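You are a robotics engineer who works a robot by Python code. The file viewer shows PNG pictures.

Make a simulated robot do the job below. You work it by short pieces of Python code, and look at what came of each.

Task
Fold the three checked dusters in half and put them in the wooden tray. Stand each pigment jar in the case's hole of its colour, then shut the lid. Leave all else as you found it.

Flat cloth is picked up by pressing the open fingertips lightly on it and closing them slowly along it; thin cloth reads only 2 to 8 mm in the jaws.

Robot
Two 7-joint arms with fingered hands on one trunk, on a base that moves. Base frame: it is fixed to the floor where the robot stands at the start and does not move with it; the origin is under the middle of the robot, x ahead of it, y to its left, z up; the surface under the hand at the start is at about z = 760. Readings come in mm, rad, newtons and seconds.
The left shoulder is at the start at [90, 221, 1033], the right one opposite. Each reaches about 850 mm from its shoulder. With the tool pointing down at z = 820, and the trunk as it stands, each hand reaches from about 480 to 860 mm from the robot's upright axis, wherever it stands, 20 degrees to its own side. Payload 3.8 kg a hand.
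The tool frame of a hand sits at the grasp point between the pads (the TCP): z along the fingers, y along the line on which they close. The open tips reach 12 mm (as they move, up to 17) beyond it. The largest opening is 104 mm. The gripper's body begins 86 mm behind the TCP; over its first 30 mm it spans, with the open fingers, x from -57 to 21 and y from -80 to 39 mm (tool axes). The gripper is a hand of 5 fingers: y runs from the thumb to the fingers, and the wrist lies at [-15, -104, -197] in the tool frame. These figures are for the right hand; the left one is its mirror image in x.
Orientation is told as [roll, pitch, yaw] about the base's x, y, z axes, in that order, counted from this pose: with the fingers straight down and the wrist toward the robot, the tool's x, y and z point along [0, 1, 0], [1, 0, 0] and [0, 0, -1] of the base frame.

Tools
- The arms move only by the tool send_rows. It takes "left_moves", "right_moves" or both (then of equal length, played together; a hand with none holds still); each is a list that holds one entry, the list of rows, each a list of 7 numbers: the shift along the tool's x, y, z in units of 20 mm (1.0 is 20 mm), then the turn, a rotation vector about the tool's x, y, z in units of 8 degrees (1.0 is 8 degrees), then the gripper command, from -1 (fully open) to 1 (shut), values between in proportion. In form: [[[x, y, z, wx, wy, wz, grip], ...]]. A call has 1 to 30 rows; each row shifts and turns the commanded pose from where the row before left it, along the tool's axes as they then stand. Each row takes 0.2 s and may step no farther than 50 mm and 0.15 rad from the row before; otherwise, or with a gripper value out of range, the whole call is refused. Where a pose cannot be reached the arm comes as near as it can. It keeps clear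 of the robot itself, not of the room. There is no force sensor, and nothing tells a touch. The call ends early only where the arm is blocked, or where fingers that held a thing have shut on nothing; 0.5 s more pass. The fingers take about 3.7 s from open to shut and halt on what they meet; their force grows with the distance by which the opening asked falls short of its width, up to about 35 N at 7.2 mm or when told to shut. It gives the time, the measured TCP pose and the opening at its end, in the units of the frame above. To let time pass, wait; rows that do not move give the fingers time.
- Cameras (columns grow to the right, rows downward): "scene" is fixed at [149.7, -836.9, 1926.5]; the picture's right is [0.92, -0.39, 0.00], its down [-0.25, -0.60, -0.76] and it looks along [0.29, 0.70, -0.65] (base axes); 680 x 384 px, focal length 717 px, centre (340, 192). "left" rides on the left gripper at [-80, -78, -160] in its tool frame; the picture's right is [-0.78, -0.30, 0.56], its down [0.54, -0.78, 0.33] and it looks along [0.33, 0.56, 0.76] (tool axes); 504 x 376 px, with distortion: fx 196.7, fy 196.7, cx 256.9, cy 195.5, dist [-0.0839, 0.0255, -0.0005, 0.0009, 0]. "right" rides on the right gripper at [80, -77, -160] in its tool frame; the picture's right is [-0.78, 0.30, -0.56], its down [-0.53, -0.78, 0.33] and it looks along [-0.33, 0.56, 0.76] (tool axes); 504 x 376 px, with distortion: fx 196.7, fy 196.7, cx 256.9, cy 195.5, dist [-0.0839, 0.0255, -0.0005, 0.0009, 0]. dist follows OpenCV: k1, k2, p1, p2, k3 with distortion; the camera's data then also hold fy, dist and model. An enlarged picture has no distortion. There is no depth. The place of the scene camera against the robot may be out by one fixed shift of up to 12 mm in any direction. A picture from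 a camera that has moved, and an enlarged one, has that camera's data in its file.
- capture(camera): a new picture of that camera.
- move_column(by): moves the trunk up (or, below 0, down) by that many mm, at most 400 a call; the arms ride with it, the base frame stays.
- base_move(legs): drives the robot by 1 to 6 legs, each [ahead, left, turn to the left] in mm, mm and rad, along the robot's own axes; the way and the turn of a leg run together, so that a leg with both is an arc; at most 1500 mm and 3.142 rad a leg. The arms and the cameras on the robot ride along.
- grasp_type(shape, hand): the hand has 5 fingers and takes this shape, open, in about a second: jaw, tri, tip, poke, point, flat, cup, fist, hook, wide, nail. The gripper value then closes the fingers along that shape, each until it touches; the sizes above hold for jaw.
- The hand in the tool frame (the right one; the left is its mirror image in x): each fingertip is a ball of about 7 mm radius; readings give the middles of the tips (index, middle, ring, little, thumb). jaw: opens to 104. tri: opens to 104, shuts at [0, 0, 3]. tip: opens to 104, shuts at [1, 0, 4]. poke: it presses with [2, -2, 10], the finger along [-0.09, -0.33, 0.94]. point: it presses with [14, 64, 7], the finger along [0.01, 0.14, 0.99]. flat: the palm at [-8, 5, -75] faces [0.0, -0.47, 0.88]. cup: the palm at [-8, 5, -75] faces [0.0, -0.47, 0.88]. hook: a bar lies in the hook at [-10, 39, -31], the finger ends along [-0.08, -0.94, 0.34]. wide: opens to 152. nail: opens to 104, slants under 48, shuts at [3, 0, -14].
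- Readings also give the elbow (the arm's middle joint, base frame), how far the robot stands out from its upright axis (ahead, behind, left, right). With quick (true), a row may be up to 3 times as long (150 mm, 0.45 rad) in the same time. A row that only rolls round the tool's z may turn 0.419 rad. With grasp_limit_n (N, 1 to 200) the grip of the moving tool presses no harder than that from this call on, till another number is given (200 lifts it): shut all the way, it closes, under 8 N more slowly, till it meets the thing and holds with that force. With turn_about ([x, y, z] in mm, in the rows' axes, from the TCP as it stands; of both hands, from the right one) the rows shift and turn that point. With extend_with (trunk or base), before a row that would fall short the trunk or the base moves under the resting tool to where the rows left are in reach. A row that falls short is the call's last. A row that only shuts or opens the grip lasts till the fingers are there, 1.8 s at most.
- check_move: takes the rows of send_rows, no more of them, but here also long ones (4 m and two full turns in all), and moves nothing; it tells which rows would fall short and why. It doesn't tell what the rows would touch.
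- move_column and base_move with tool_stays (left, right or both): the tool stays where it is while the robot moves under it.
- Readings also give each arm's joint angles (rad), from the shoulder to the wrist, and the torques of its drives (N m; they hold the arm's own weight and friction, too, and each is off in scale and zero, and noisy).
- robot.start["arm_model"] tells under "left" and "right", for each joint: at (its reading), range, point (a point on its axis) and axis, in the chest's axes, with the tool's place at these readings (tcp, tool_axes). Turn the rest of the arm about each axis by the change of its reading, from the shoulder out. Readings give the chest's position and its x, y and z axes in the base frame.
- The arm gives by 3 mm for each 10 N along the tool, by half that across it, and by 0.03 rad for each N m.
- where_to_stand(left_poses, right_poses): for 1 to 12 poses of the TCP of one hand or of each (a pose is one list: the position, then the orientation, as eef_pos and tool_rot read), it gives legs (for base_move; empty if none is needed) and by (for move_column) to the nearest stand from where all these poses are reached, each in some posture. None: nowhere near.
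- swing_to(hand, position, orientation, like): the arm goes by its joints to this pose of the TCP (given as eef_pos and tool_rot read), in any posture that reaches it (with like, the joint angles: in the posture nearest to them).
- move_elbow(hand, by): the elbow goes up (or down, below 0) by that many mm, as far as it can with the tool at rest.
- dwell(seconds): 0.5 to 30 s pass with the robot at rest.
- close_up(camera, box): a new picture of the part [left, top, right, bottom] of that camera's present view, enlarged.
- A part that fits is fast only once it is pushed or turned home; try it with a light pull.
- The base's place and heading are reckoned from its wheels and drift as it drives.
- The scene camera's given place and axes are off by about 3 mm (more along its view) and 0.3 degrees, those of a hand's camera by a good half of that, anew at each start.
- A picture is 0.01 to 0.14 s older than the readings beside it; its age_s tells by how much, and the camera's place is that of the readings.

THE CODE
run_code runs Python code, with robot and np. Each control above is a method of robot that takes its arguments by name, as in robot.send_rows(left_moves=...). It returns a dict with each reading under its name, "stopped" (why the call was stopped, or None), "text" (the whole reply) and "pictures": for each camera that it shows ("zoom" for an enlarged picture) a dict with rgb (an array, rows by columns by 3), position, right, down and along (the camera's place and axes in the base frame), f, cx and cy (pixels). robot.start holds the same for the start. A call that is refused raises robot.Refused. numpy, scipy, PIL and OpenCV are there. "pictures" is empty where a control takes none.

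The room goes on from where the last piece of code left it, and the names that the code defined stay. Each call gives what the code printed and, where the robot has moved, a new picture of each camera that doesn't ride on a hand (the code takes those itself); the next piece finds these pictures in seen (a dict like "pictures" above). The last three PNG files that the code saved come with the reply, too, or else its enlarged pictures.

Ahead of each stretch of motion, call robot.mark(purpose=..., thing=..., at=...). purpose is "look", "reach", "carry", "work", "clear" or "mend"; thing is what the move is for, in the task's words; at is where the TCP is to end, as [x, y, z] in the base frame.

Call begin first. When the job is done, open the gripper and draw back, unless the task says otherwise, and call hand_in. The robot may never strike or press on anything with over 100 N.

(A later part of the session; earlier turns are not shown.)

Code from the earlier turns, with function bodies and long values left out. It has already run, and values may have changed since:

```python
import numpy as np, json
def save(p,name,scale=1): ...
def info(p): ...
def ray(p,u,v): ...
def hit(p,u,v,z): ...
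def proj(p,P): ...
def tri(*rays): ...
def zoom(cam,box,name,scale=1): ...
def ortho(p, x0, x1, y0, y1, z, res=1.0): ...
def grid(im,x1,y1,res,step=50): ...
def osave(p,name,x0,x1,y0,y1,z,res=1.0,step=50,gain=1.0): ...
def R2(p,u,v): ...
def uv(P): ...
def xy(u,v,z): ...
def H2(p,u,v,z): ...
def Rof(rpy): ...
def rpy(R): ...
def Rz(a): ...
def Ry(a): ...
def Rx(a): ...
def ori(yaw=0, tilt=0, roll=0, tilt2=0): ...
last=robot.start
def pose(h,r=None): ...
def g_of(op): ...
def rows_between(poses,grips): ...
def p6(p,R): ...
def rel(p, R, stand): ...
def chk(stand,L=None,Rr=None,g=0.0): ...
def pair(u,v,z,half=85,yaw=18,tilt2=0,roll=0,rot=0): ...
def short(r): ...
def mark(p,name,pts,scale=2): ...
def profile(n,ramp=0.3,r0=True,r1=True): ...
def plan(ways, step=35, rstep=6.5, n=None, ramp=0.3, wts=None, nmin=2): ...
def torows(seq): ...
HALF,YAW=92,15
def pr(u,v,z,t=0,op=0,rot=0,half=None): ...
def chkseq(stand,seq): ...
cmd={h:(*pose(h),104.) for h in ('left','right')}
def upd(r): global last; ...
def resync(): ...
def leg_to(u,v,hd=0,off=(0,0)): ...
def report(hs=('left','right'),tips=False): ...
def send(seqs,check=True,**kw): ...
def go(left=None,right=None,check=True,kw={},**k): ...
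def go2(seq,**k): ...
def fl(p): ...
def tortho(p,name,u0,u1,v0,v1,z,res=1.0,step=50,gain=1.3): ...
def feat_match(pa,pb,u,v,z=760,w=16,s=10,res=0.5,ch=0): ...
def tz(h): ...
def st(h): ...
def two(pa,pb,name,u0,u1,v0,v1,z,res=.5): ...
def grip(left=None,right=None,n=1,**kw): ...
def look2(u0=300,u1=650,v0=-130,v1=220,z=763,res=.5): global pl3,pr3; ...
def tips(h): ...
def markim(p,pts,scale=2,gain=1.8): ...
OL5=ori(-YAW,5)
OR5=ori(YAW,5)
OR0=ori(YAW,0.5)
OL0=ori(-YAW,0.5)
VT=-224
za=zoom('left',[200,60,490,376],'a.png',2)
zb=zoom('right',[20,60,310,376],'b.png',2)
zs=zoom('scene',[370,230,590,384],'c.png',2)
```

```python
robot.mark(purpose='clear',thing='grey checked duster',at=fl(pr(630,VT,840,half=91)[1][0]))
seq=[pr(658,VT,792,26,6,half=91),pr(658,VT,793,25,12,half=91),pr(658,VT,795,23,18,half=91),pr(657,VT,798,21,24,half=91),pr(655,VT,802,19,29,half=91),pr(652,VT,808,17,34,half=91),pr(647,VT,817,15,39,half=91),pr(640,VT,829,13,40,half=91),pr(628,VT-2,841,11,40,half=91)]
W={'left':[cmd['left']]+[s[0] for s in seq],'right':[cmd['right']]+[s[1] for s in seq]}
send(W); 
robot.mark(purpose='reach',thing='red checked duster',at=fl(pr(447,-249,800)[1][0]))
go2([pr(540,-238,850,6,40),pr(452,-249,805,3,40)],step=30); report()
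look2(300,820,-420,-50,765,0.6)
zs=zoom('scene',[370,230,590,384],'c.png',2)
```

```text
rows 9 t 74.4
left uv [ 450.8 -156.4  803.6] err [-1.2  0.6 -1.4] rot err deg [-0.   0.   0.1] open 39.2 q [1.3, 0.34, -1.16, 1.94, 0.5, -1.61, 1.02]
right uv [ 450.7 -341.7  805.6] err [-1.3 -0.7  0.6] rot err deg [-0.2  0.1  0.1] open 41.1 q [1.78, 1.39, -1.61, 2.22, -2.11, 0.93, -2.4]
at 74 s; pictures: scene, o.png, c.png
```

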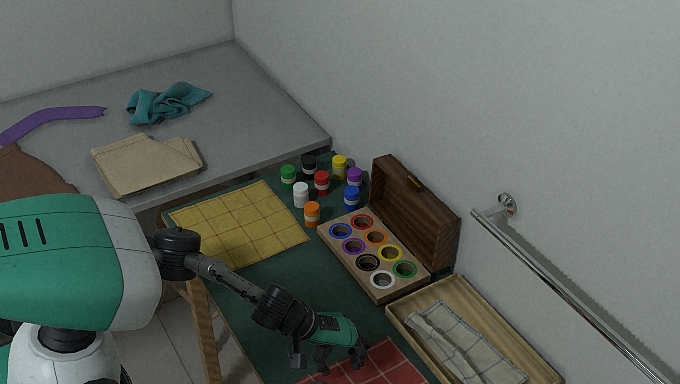

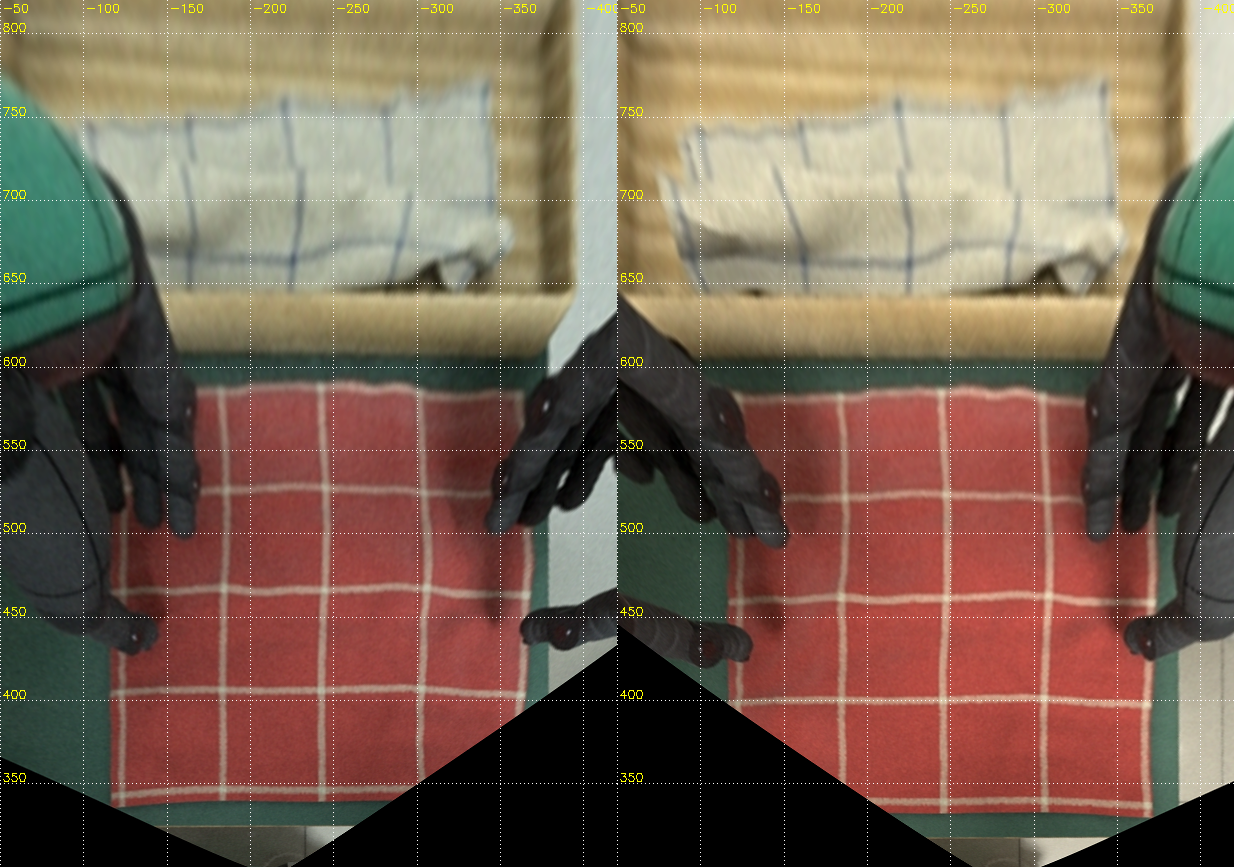

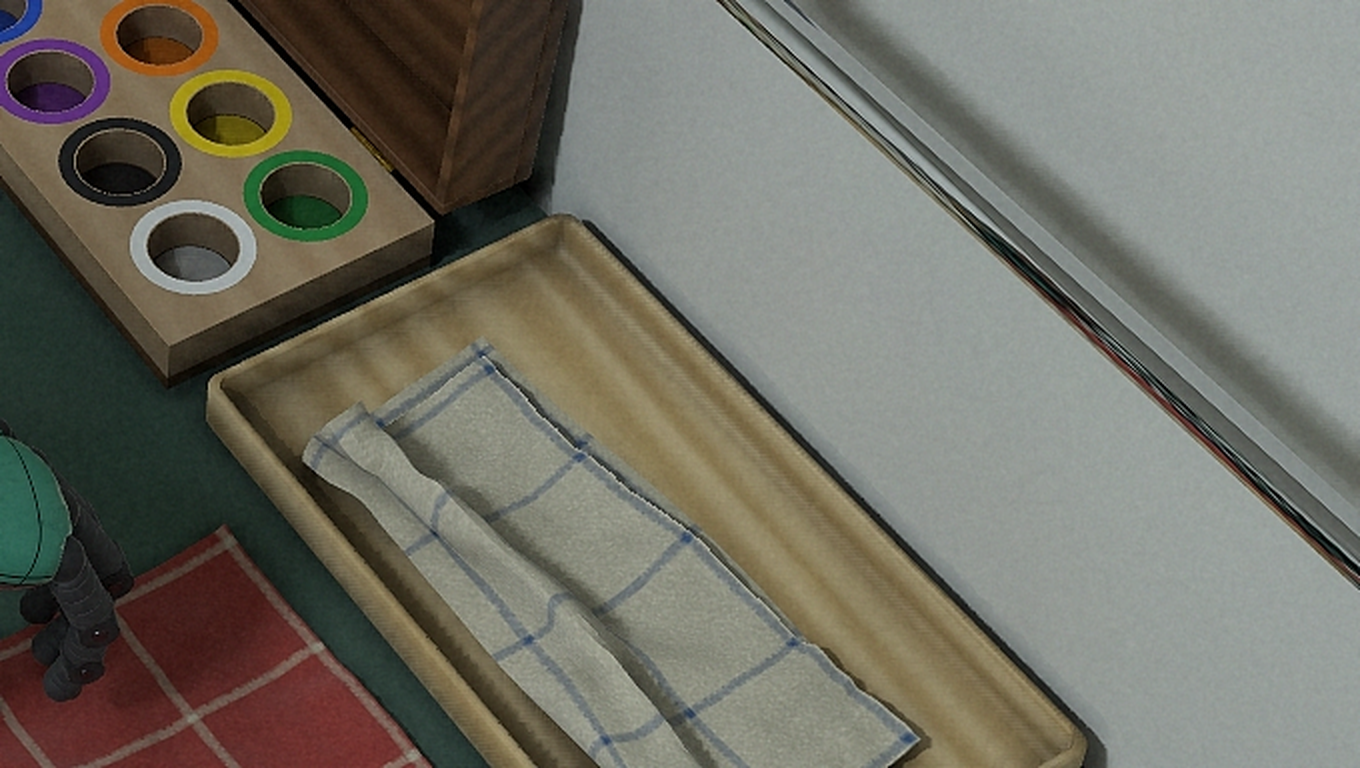

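```python
za=zoom('left',[240,60,380,200],'a.png',2); zb=zoom('right',[130,60,290,200],'b.png',2)
tortho(zs,'c.png',590,810,-400,-50,768,0.3,gain=1.5)
```

```text
at 74 s; pictures: a.png, b.png, c.png
```

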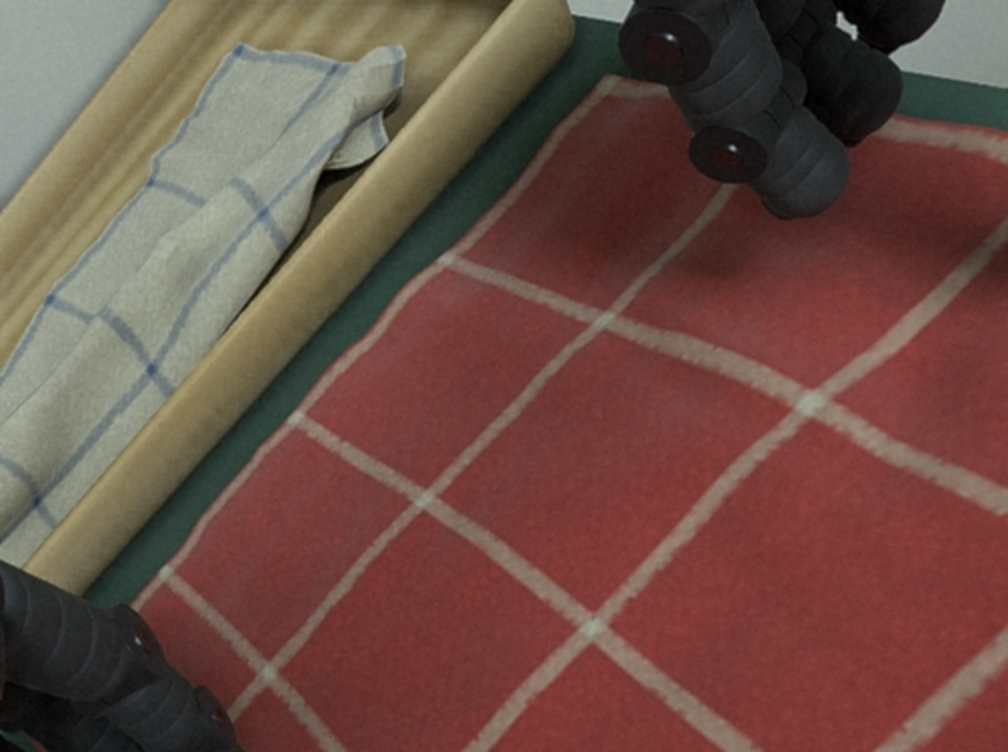

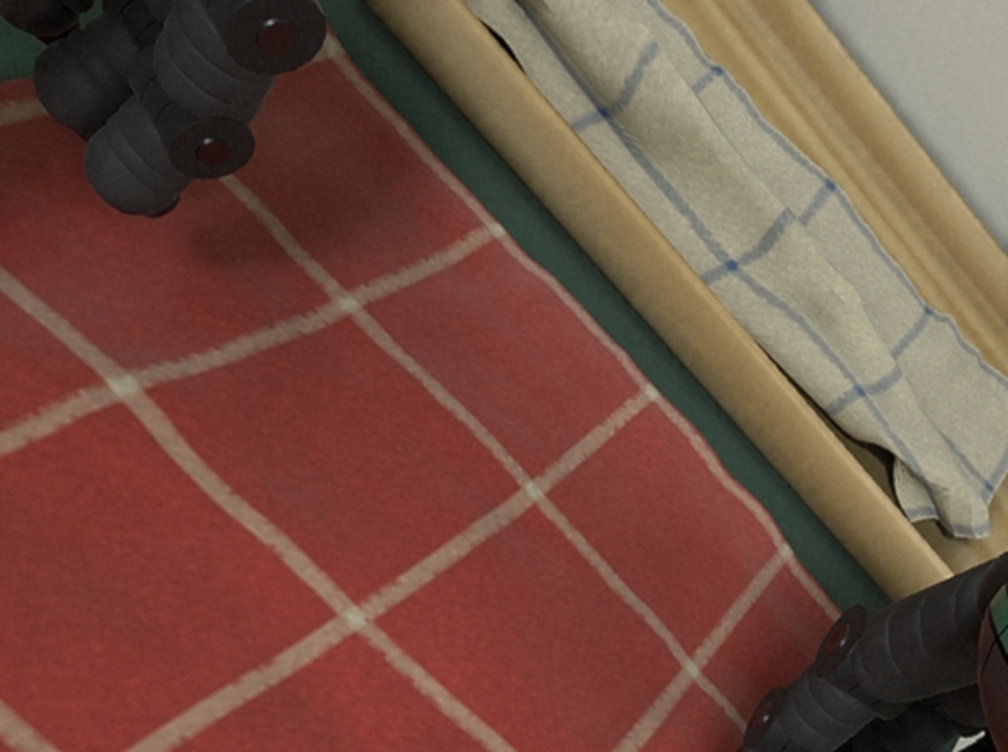

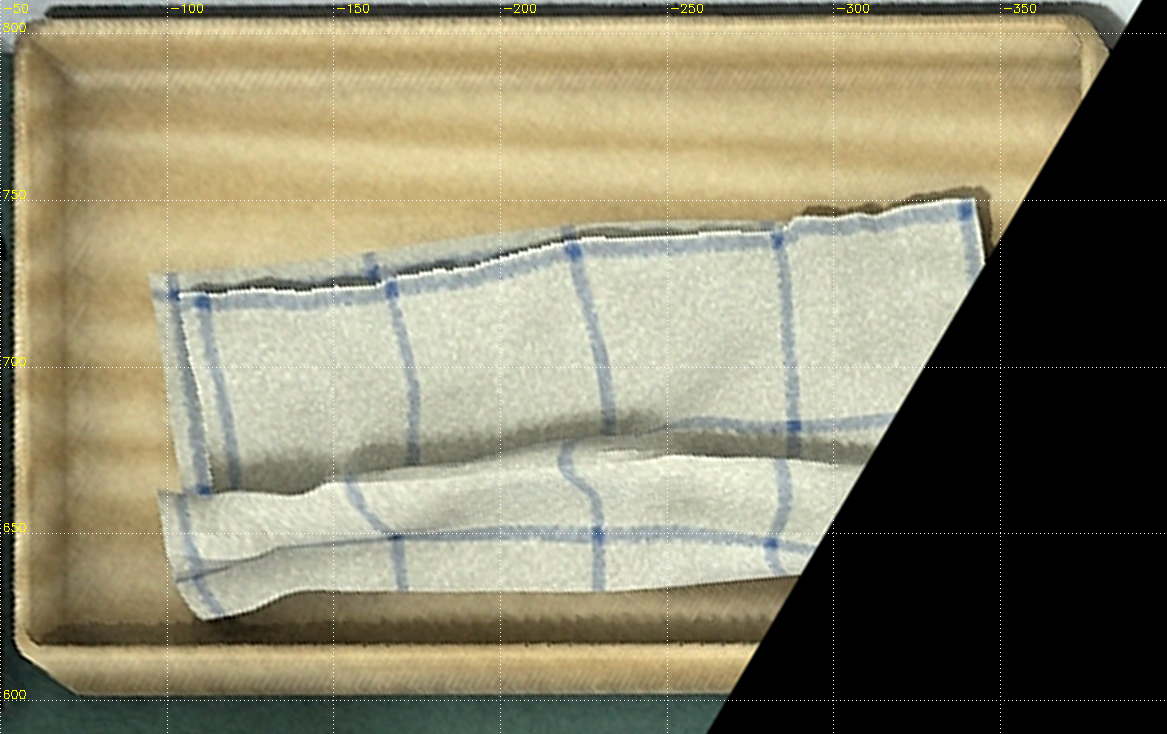

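```python
def ez(h): return pose(h)[0][2]-cmd[h][0][2]
def touch(pL,pR,zL,zR,op,OL_,OR_,want=2.0):
    go(left=[(xy(*pL,zL+7),OL_,op)],right=[(xy(*pR,zR+7),OR_,op)],n=4); b={h:ez(h) for h in cmd}; st('left');st('right')
    z={'left':zL,'right':zR}
    for k in range(4):
        send({'left':[cmd['left'],(xy(*pL,z['left']),OL_,op+1)],'right':[cmd['right'],(xy(*pR,z['right']),OR_,op+1)]}); st('left');st('right')
        e={h:ez(h)-min(b[h],0.3) for h in cmd}
        if all(v>1.4 for v in e.values()): break
        for h in z:
            if e[h]<=1.4: z[h]-=max(want-max(e[h],0),1.0)
    return z
robot.mark(purpose='reach',thing='red checked duster',at=fl(xy(457,-335,774)))
zz=touch((463,-151),(457,-335),773.2,773.8,33,OL5,OR5); print(zz)
print(last['left_fingertips'],last['right_fingertips'])
look2(300,650,-420,-70,763)
```

```text
rows 4 t 75.8
left cmd z 780.2 err [-1.1  0.9 -1.7] tipz [3.9, 3.9, -0.3, -11.2, 3.2] open 33.3 tq [9.31, -2.03, 6.73, 4.43, -0.57, 0.48, -0.08]
right cmd z 780.8 err [-0.3 -0.5  0.6] tipz [3.7, 3.6, 0.9, -12.4, 2.8] open 32.2 tq [8.45, 1.24, 8.11, -0.48, -0.51, -0.6, -0.05]
left cmd z 773.2 err [-1.   0.8 -0.5] tipz [3.9, 3.5, -0.3, -12.1, 3.2] open 34.4 tq [9.27, -2.93, 6.5, 4.43, -0.36, 0.19, -0.12]
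right cmd z 773.8 err [-0.9 -0.6  2.3] tipz [4.7, 3.6, 0.9, -12.4, 3.0] open 34.0 tq [7.52, 1.7, 7.12, -0.6, -0.33, -0.45, -0.07]
left cmd z 772.2 err [-0.9  0.7  0.5] tipz [3.9, 3.5, -0.3, -12.1, 3.2] open 34.0 tq [8.29, -2.58, 5.65, 3.96, -0.4, 0.26, -0.09]
right cmd z 773.8 err [-0.9 -0.7  2.3] tipz [4.7, 3.6, 0.9, -12.4, 3.0] open 34.0 tq [7.46, 1.67, 7.16, -1.15, -0.35, -0.53, -0.08]
{'left': 772.2, 'right': 773.8}
[[-5.5, 23.4, 3.9], [11.4, 24.3, 3.5], [28.0, 24.6, -0.3], [43.5, 27.1, -12.1], [0.3, -25.0, 3.2]] [[6.9, 23.9, 4.7], [-11.7, 23.6, 3.6], [-27.9, 24.4, 0.9], [-41.6, 26.6, -12.4], [-1.3, -25.2, 3.0]]
at 77 s; pictures: scene, o.png
```

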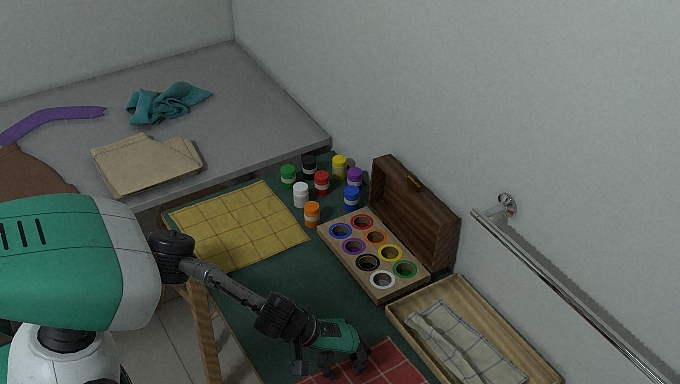

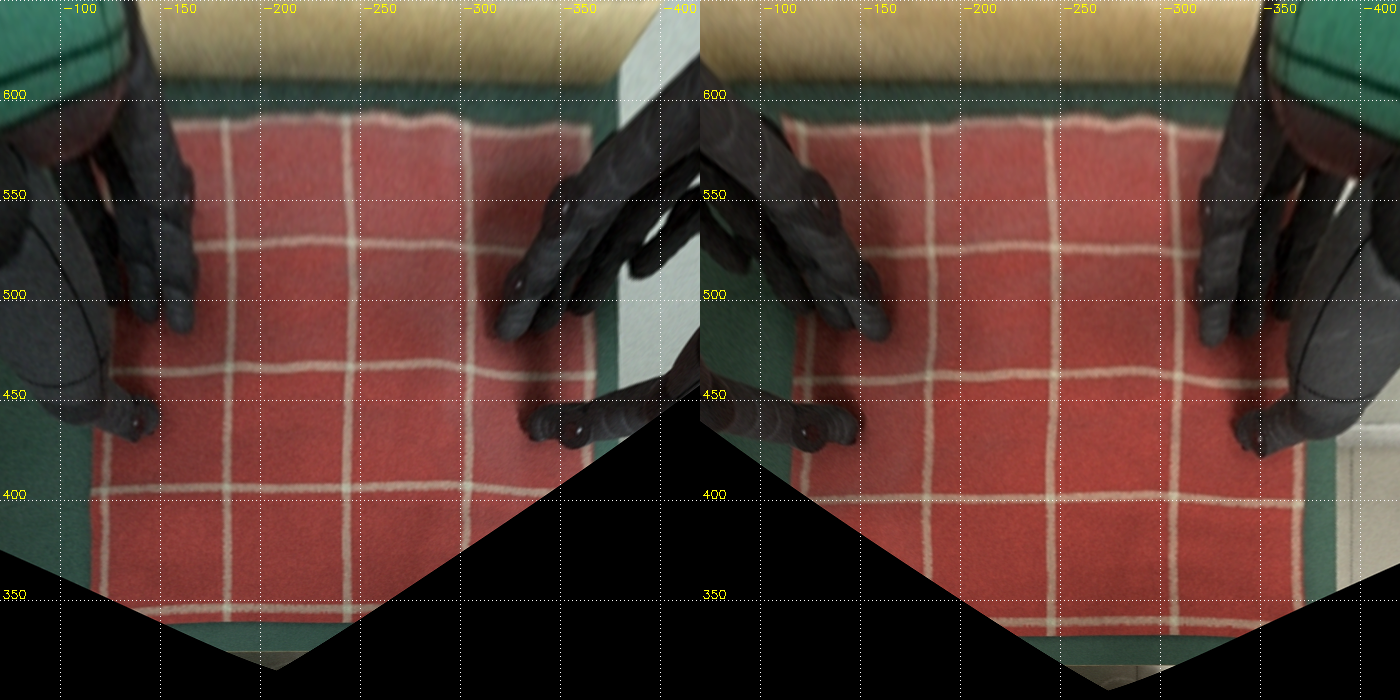

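```python
robot.mark(purpose='work',thing='red checked duster',at=fl(xy(489,-335,773.8)))
fs=profile(6)[1:]
send({'left':[cmd['left']]+[(xy(463+32*f,-151,772.0),OL5,35) for f in fs],'right':[cmd['right']]+[(xy(457+32*f,-335,773.6),OR5,35) for f in fs]}); st('left');st('right')
print(last['left_fingertips'],last['right_fingertips'])
look2(300,650,-420,-70,763)
za=zoom('left',[220,60,490,300],'a.png',2); zb=zoom('right',[20,60,290,300],'b.png',2)
```

```text
left cmd z 772.0 err [-1.9  0.6  0.4] tipz [4.7, 3.5, 0.1, -12.1, 2.3] open 33.3 tq [9.33, -1.58, 6.72, 4.21, -0.63, 0.44, -0.05]
right cmd z 773.6 err [-1.  -0.4  2.5] tipz [3.9, 4.0, 0.8, -12.6, 1.4] open 33.7 tq [8.77, 1.56, 7.87, -1.48, -0.69, -0.58, -0.07]
[[-6.3, 25.2, 4.7], [11.4, 24.3, 3.5], [28.2, 24.8, 0.1], [43.5, 27.1, -12.1], [1.2, -21.1, 2.3]] [[5.9, 25.6, 3.9], [-11.2, 25.3, 4.0], [-27.2, 25.2, 0.8], [-42.8, 26.9, -12.6], [0.8, -22.1, 1.4]]
at 79 s; pictures: scene, o.png, a.png, b.png
```

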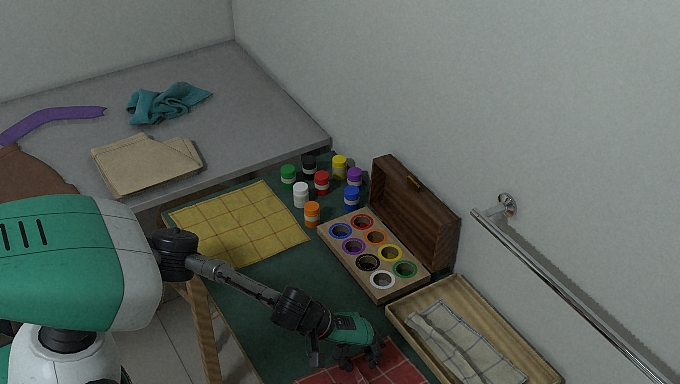

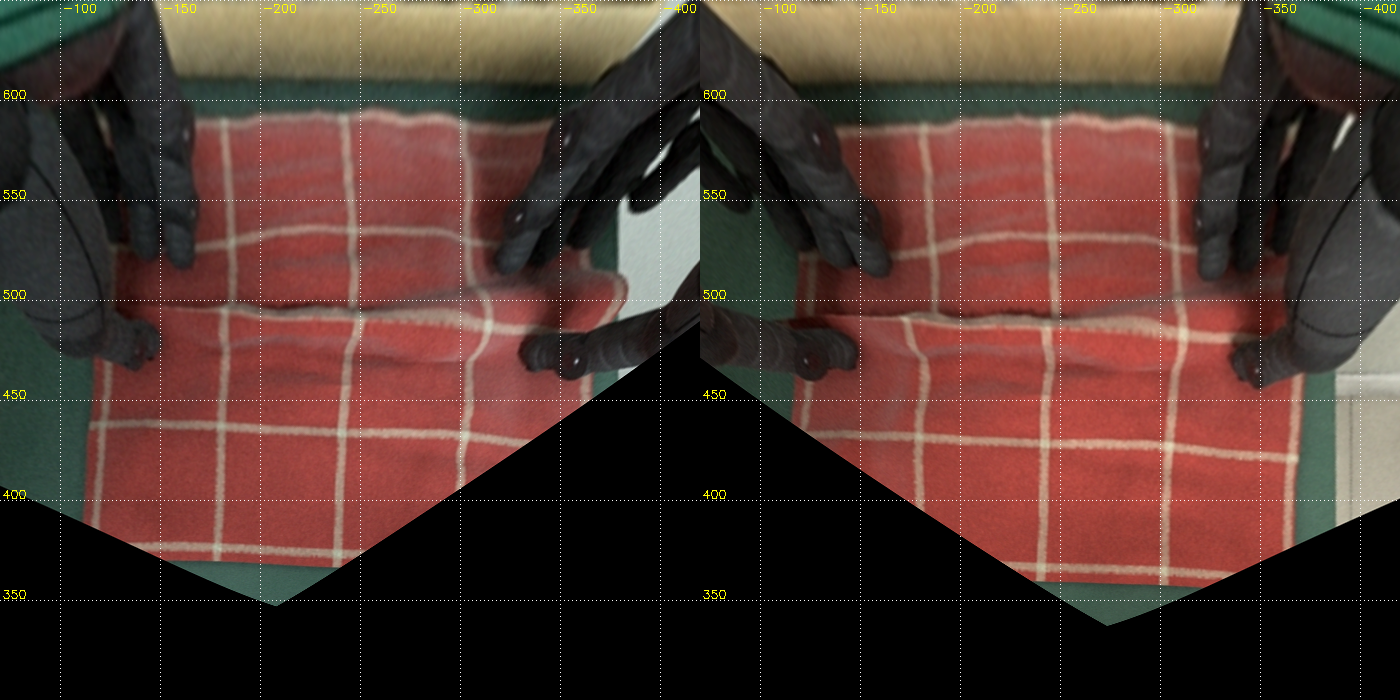

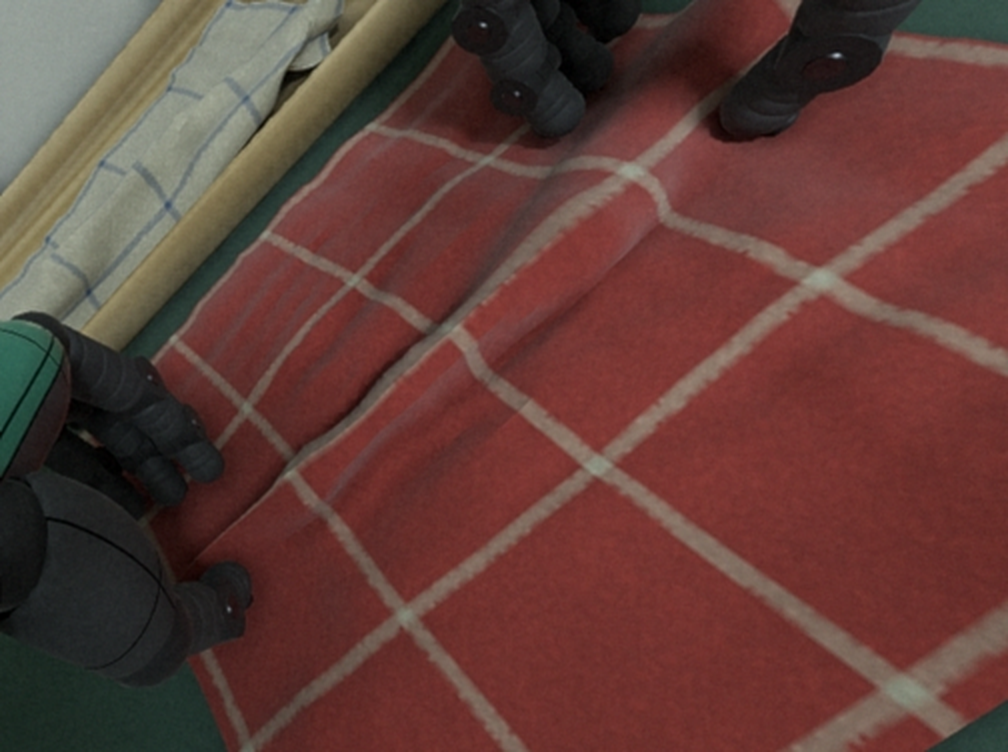

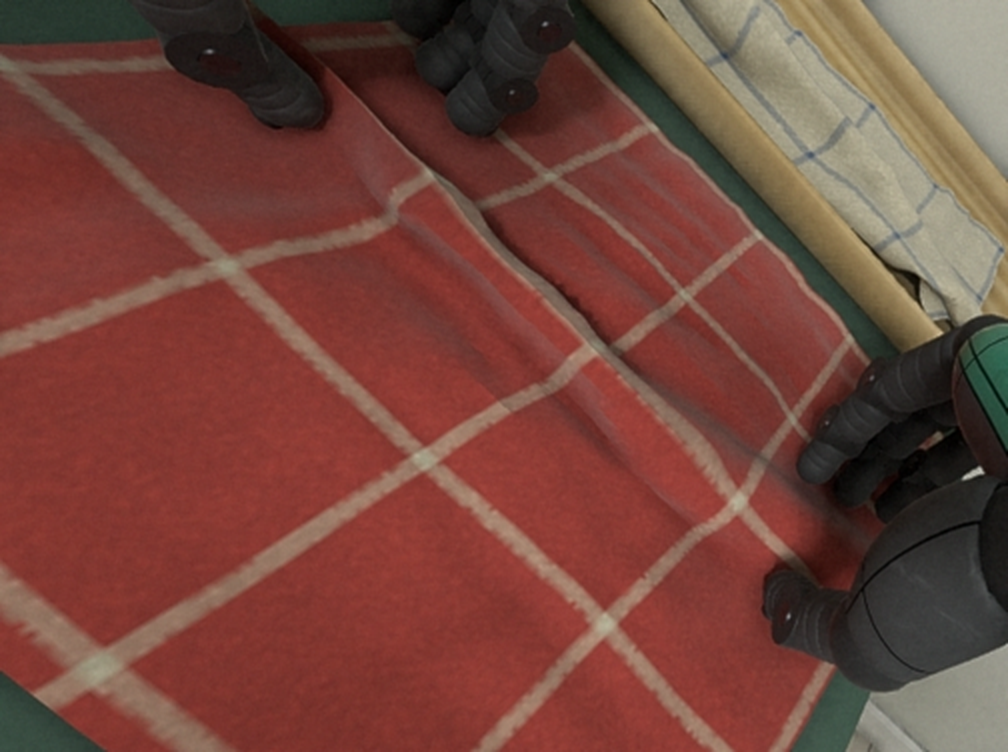

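```python
L=[(xy(493,-151,775.5),ori(-YAW,3),35),(xy(488,-151,774.6),OL0,35),(xy(483,-151,774),OL0,35)]+[(xy(482,-151,773.7),OL0,0)]*7
Rr=[(xy(487,-335,777),ori(YAW,3),35),(xy(482,-335,776),OR0,35),(xy(476,-335,775.3),OR0,35)]+[(xy(475,-335,775),OR0,0)]*7
send({'left':[cmd['left']]+L,'right':[cmd['right']]+Rr}); st('left');st('right')
print(last['left_fingertips'],last['right_fingertips'])
look2(300,650,-420,-70,763)
za=zoom('left',[220,60,490,300],'a.png',2); zb=zoom('right',[20,60,290,300],'b.png',2)
```

```text
left cmd z 773.7 err [-1.2 -0.  -0.5] tipz [4.5, 5.4, -0.5, -12.0, 5.5] open 0.0 tq [9.7, -2.47, 6.62, 3.98, -0.5, 0.13, -0.13]
right cmd z 775.0 err [-0.3 -0.7  1.1] tipz [3.6, 5.2, 0.6, -12.6, 4.1] open 0.0 tq [9.43, 0.82, 8.38, -1.08, -0.35, -0.34, -0.13]
[[-5.3, 3.6, 4.5], [11.4, 1.4, 5.4], [28.2, 0.0, -0.5], [43.5, 2.1, -12.0], [1.2, -8.6, 5.5]] [[6.3, 4.6, 3.6], [-11.3, 0.6, 5.2], [-26.6, -1.1, 0.6], [-41.3, 1.8, -12.6], [-0.2, -9.7, 4.1]]
at 82 s; pictures: scene, o.png, a.png, b.png
```

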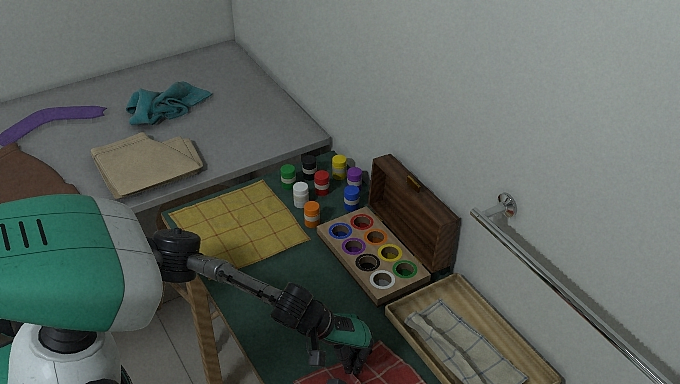

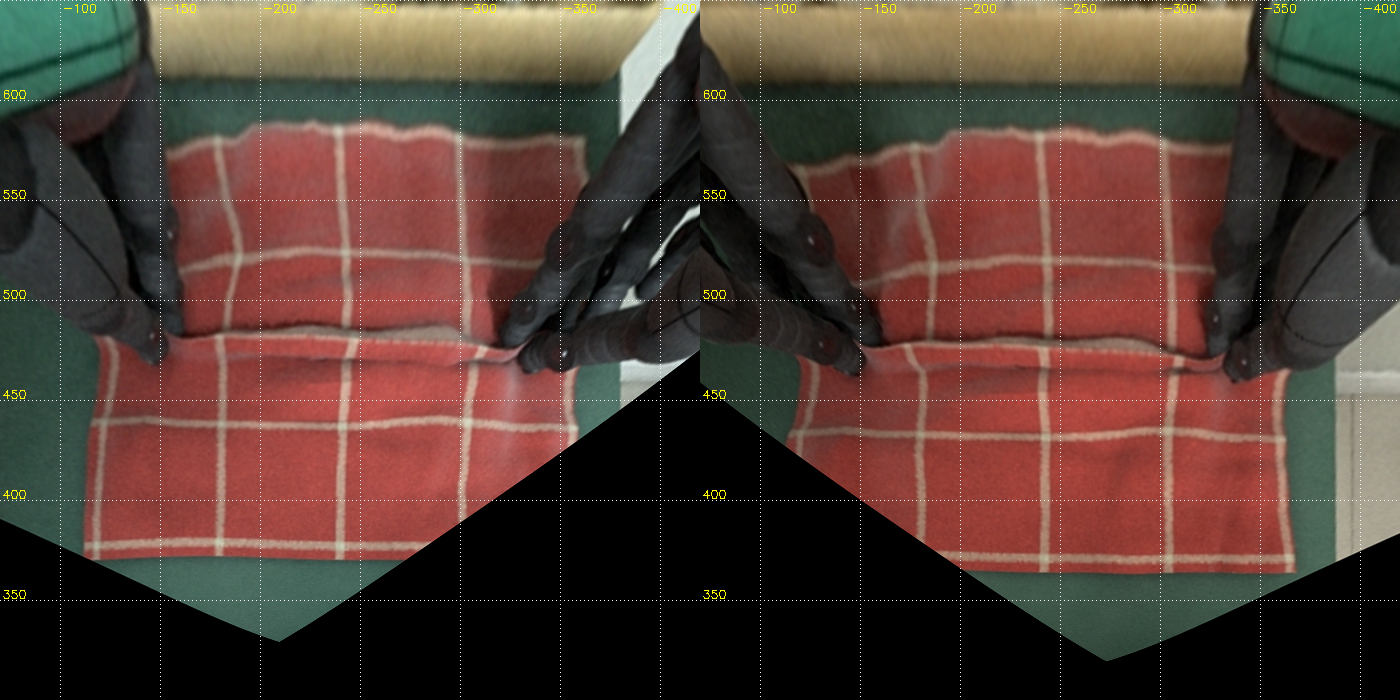

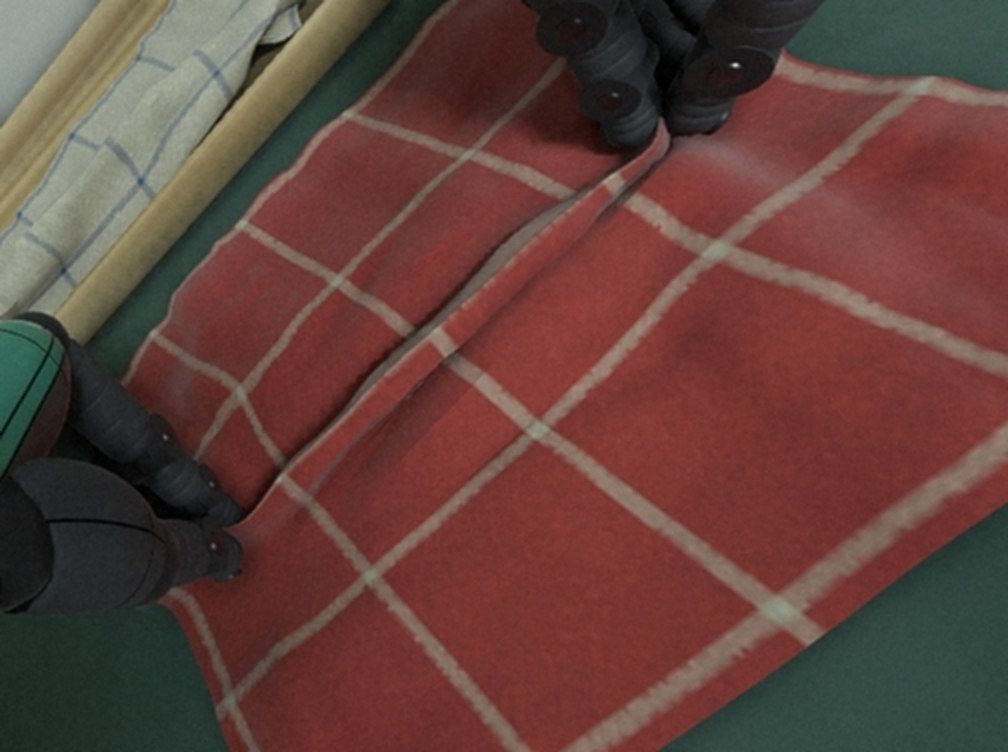

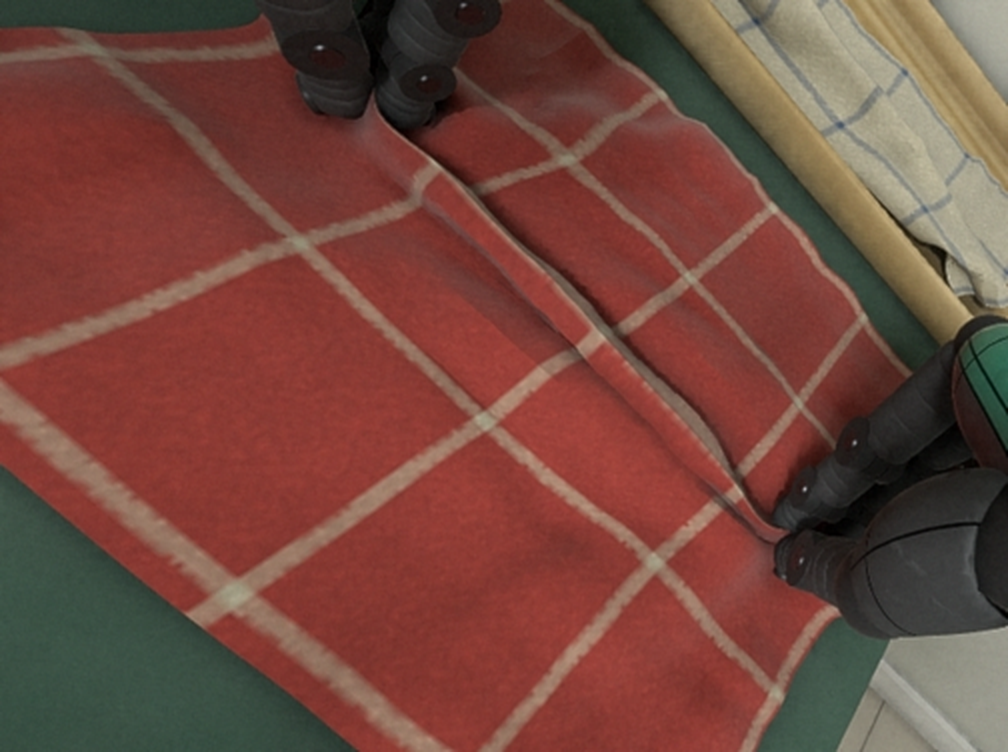

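```python
robot.mark(purpose='carry',thing='red checked duster',at=fl(pr(662,VT,803)[1][0]))
go2([pr(482,-243,840,1,rot=-1),pr(520,-238,915,8),pr(650,-228,935,22),pr(730,VT,912,30),pr(758,VT,895,31)],step=20); report()
za=zoom('left',[200,60,490,376],'a.png',2); zb=zoom('right',[20,60,310,376],'b.png',2)
zs=zoom('scene',[370,230,590,384],'c.png',2)
```

```text
rows 26 t 87.6
left uv [ 757.1 -132.1  893. ] err [-0.9 -0.1 -2. ] rot err deg [ 0.  0. -0.] open 0.0 q [1.6, 0.04, -1.09, 0.85, 0.31, -0.78, 0.67]
right uv [ 757.3 -316.9  895.2] err [-0.7 -0.9  0.2] rot err deg [ 0.4  0.1 -0.1] open 0.0 q [1.81, 0.67, -1.54, 1.15, -2.24, 0.49, -2.59]
at 88 s; pictures: scene, a.png, b.png, c.png
```

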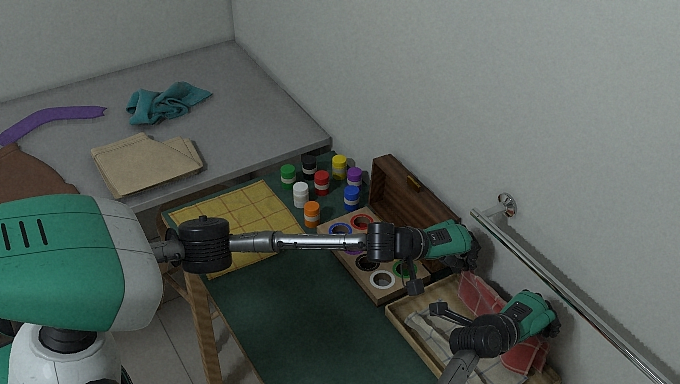

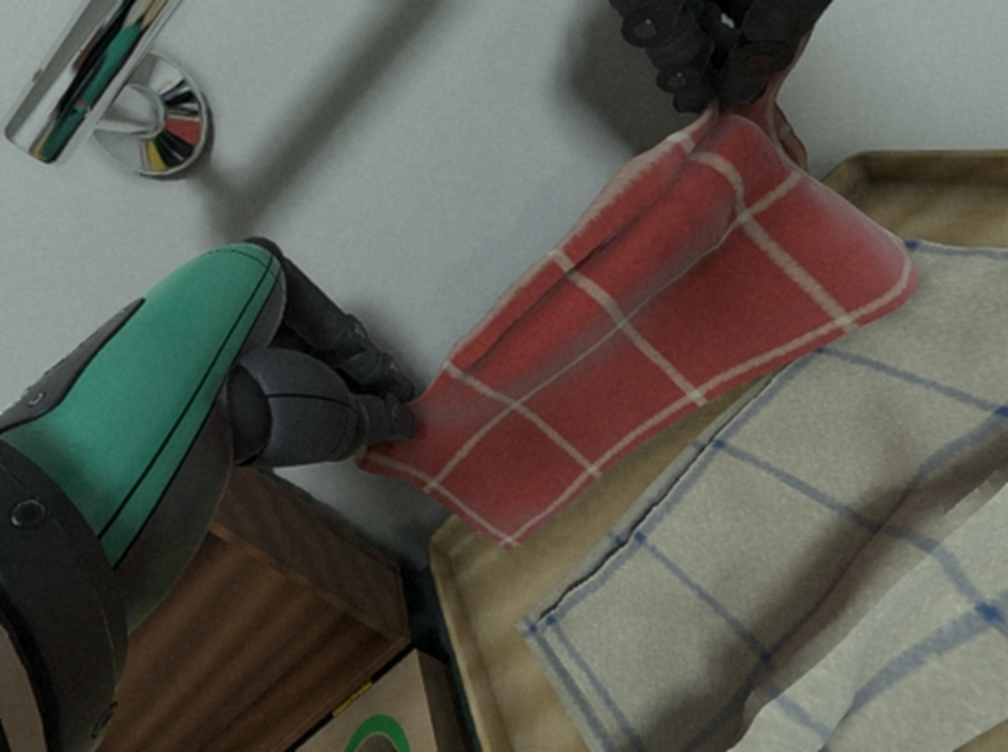

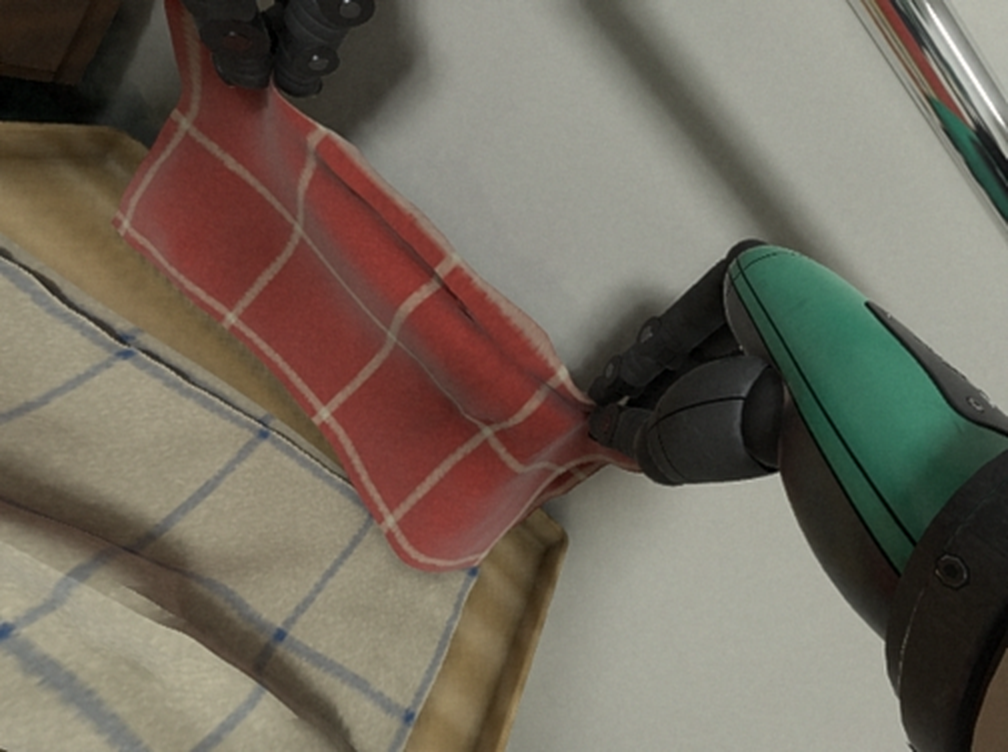

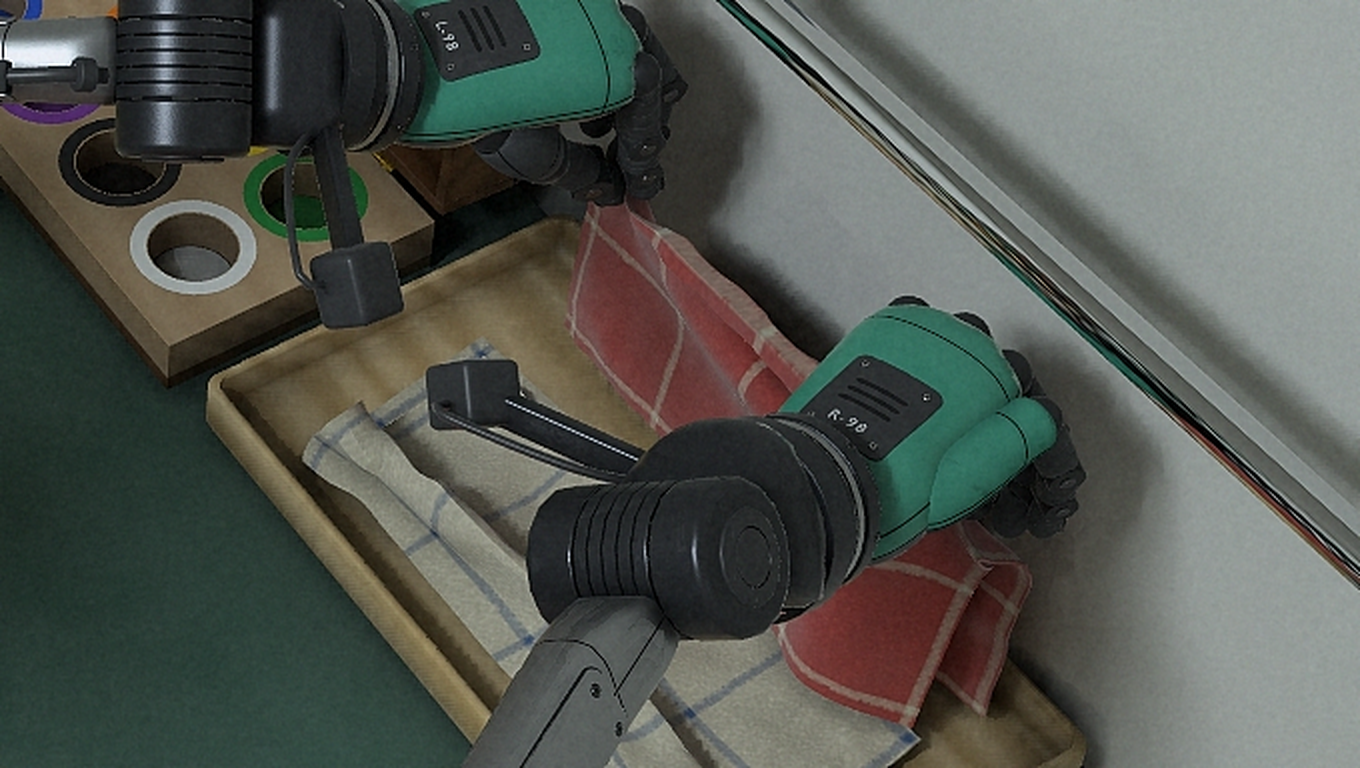

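```python
for n,a,b in [('mid',(697,398),(322,415)),('lq',(594,471),(229,321)),('rq',(846,323),(388,524)),('Lc',(510,542),(121,227)),('midq',(621,324),(393,335)),('rqq',(742,215),(487,431)),('crease',(558,256),(450,262))]:
    P,e=tri(R2(za,*a),R2(zb,*b)); print(n,uv(P),np.array(e))
print('near right corner',uv(tri(R2(zs,910,722),R2(zb,484,560))[0]),'far',uv(tri(R2(zs,984,714),R2(zb,528,512))[0]))
print('grey far right corner',uv(tri(R2(zs,908,738),R2(zb,474,571),R2(za,911,244))[0]))
```

```text
mid [ 760.8 -229.7  769.7] [1.7 1.7]
lq [ 764.6 -167.7  772.8] [2. 2.]
rq [ 739.  -290.   772.2] [2.5 2.5]
Lc [ 766.5 -106.2  771.1] [2.2 2.2]
midq [ 765.2 -227.4  832.1] [1. 1.]
rqq [ 755.2 -289.   838.4] [1.8 1.8]
crease [ 758.2 -225.4  885.2] [0.7 0.7]
near right corner [ 746.7 -339.3  779.5] far [ 777.5 -349.3  783.3]
grey far right corner [ 750.5 -339.3  766.9]
at 88 s; pictures: none, as the robot has not moved
```

```python
robot.mark(purpose='mend',thing='red checked duster',at=fl(pr(760,VT,911)[1][0]))
go2([pr(760,VT,911,33,half=93)],n=3); report()
za=zoom('left',[200,60,490,376],'a.png',2); zb=zoom('right',[20,60,310,376],'b.png',2)
zs=zoom('scene',[370,230,590,384],'c.png',2)
```

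```text
rows 3 t 88.7
left uv [ 759.2 -131.4  909.6] err [-0.8 -0.4 -1.4] rot err deg [ 0.1 -0.   0.1] open 0.0 q [1.62, 0.05, -1.12, 0.87, 0.31, -0.77, 0.7]
right uv [ 759.  -317.2  911.1] err [-1.  -0.2  0.1] rot err deg [0.1 0.2 0.1] open 0.0 q [1.81, 0.68, -1.53, 1.17, -2.28, 0.48, -2.56]
at 89 s; pictures: scene, a.png, b.png, c.png
```

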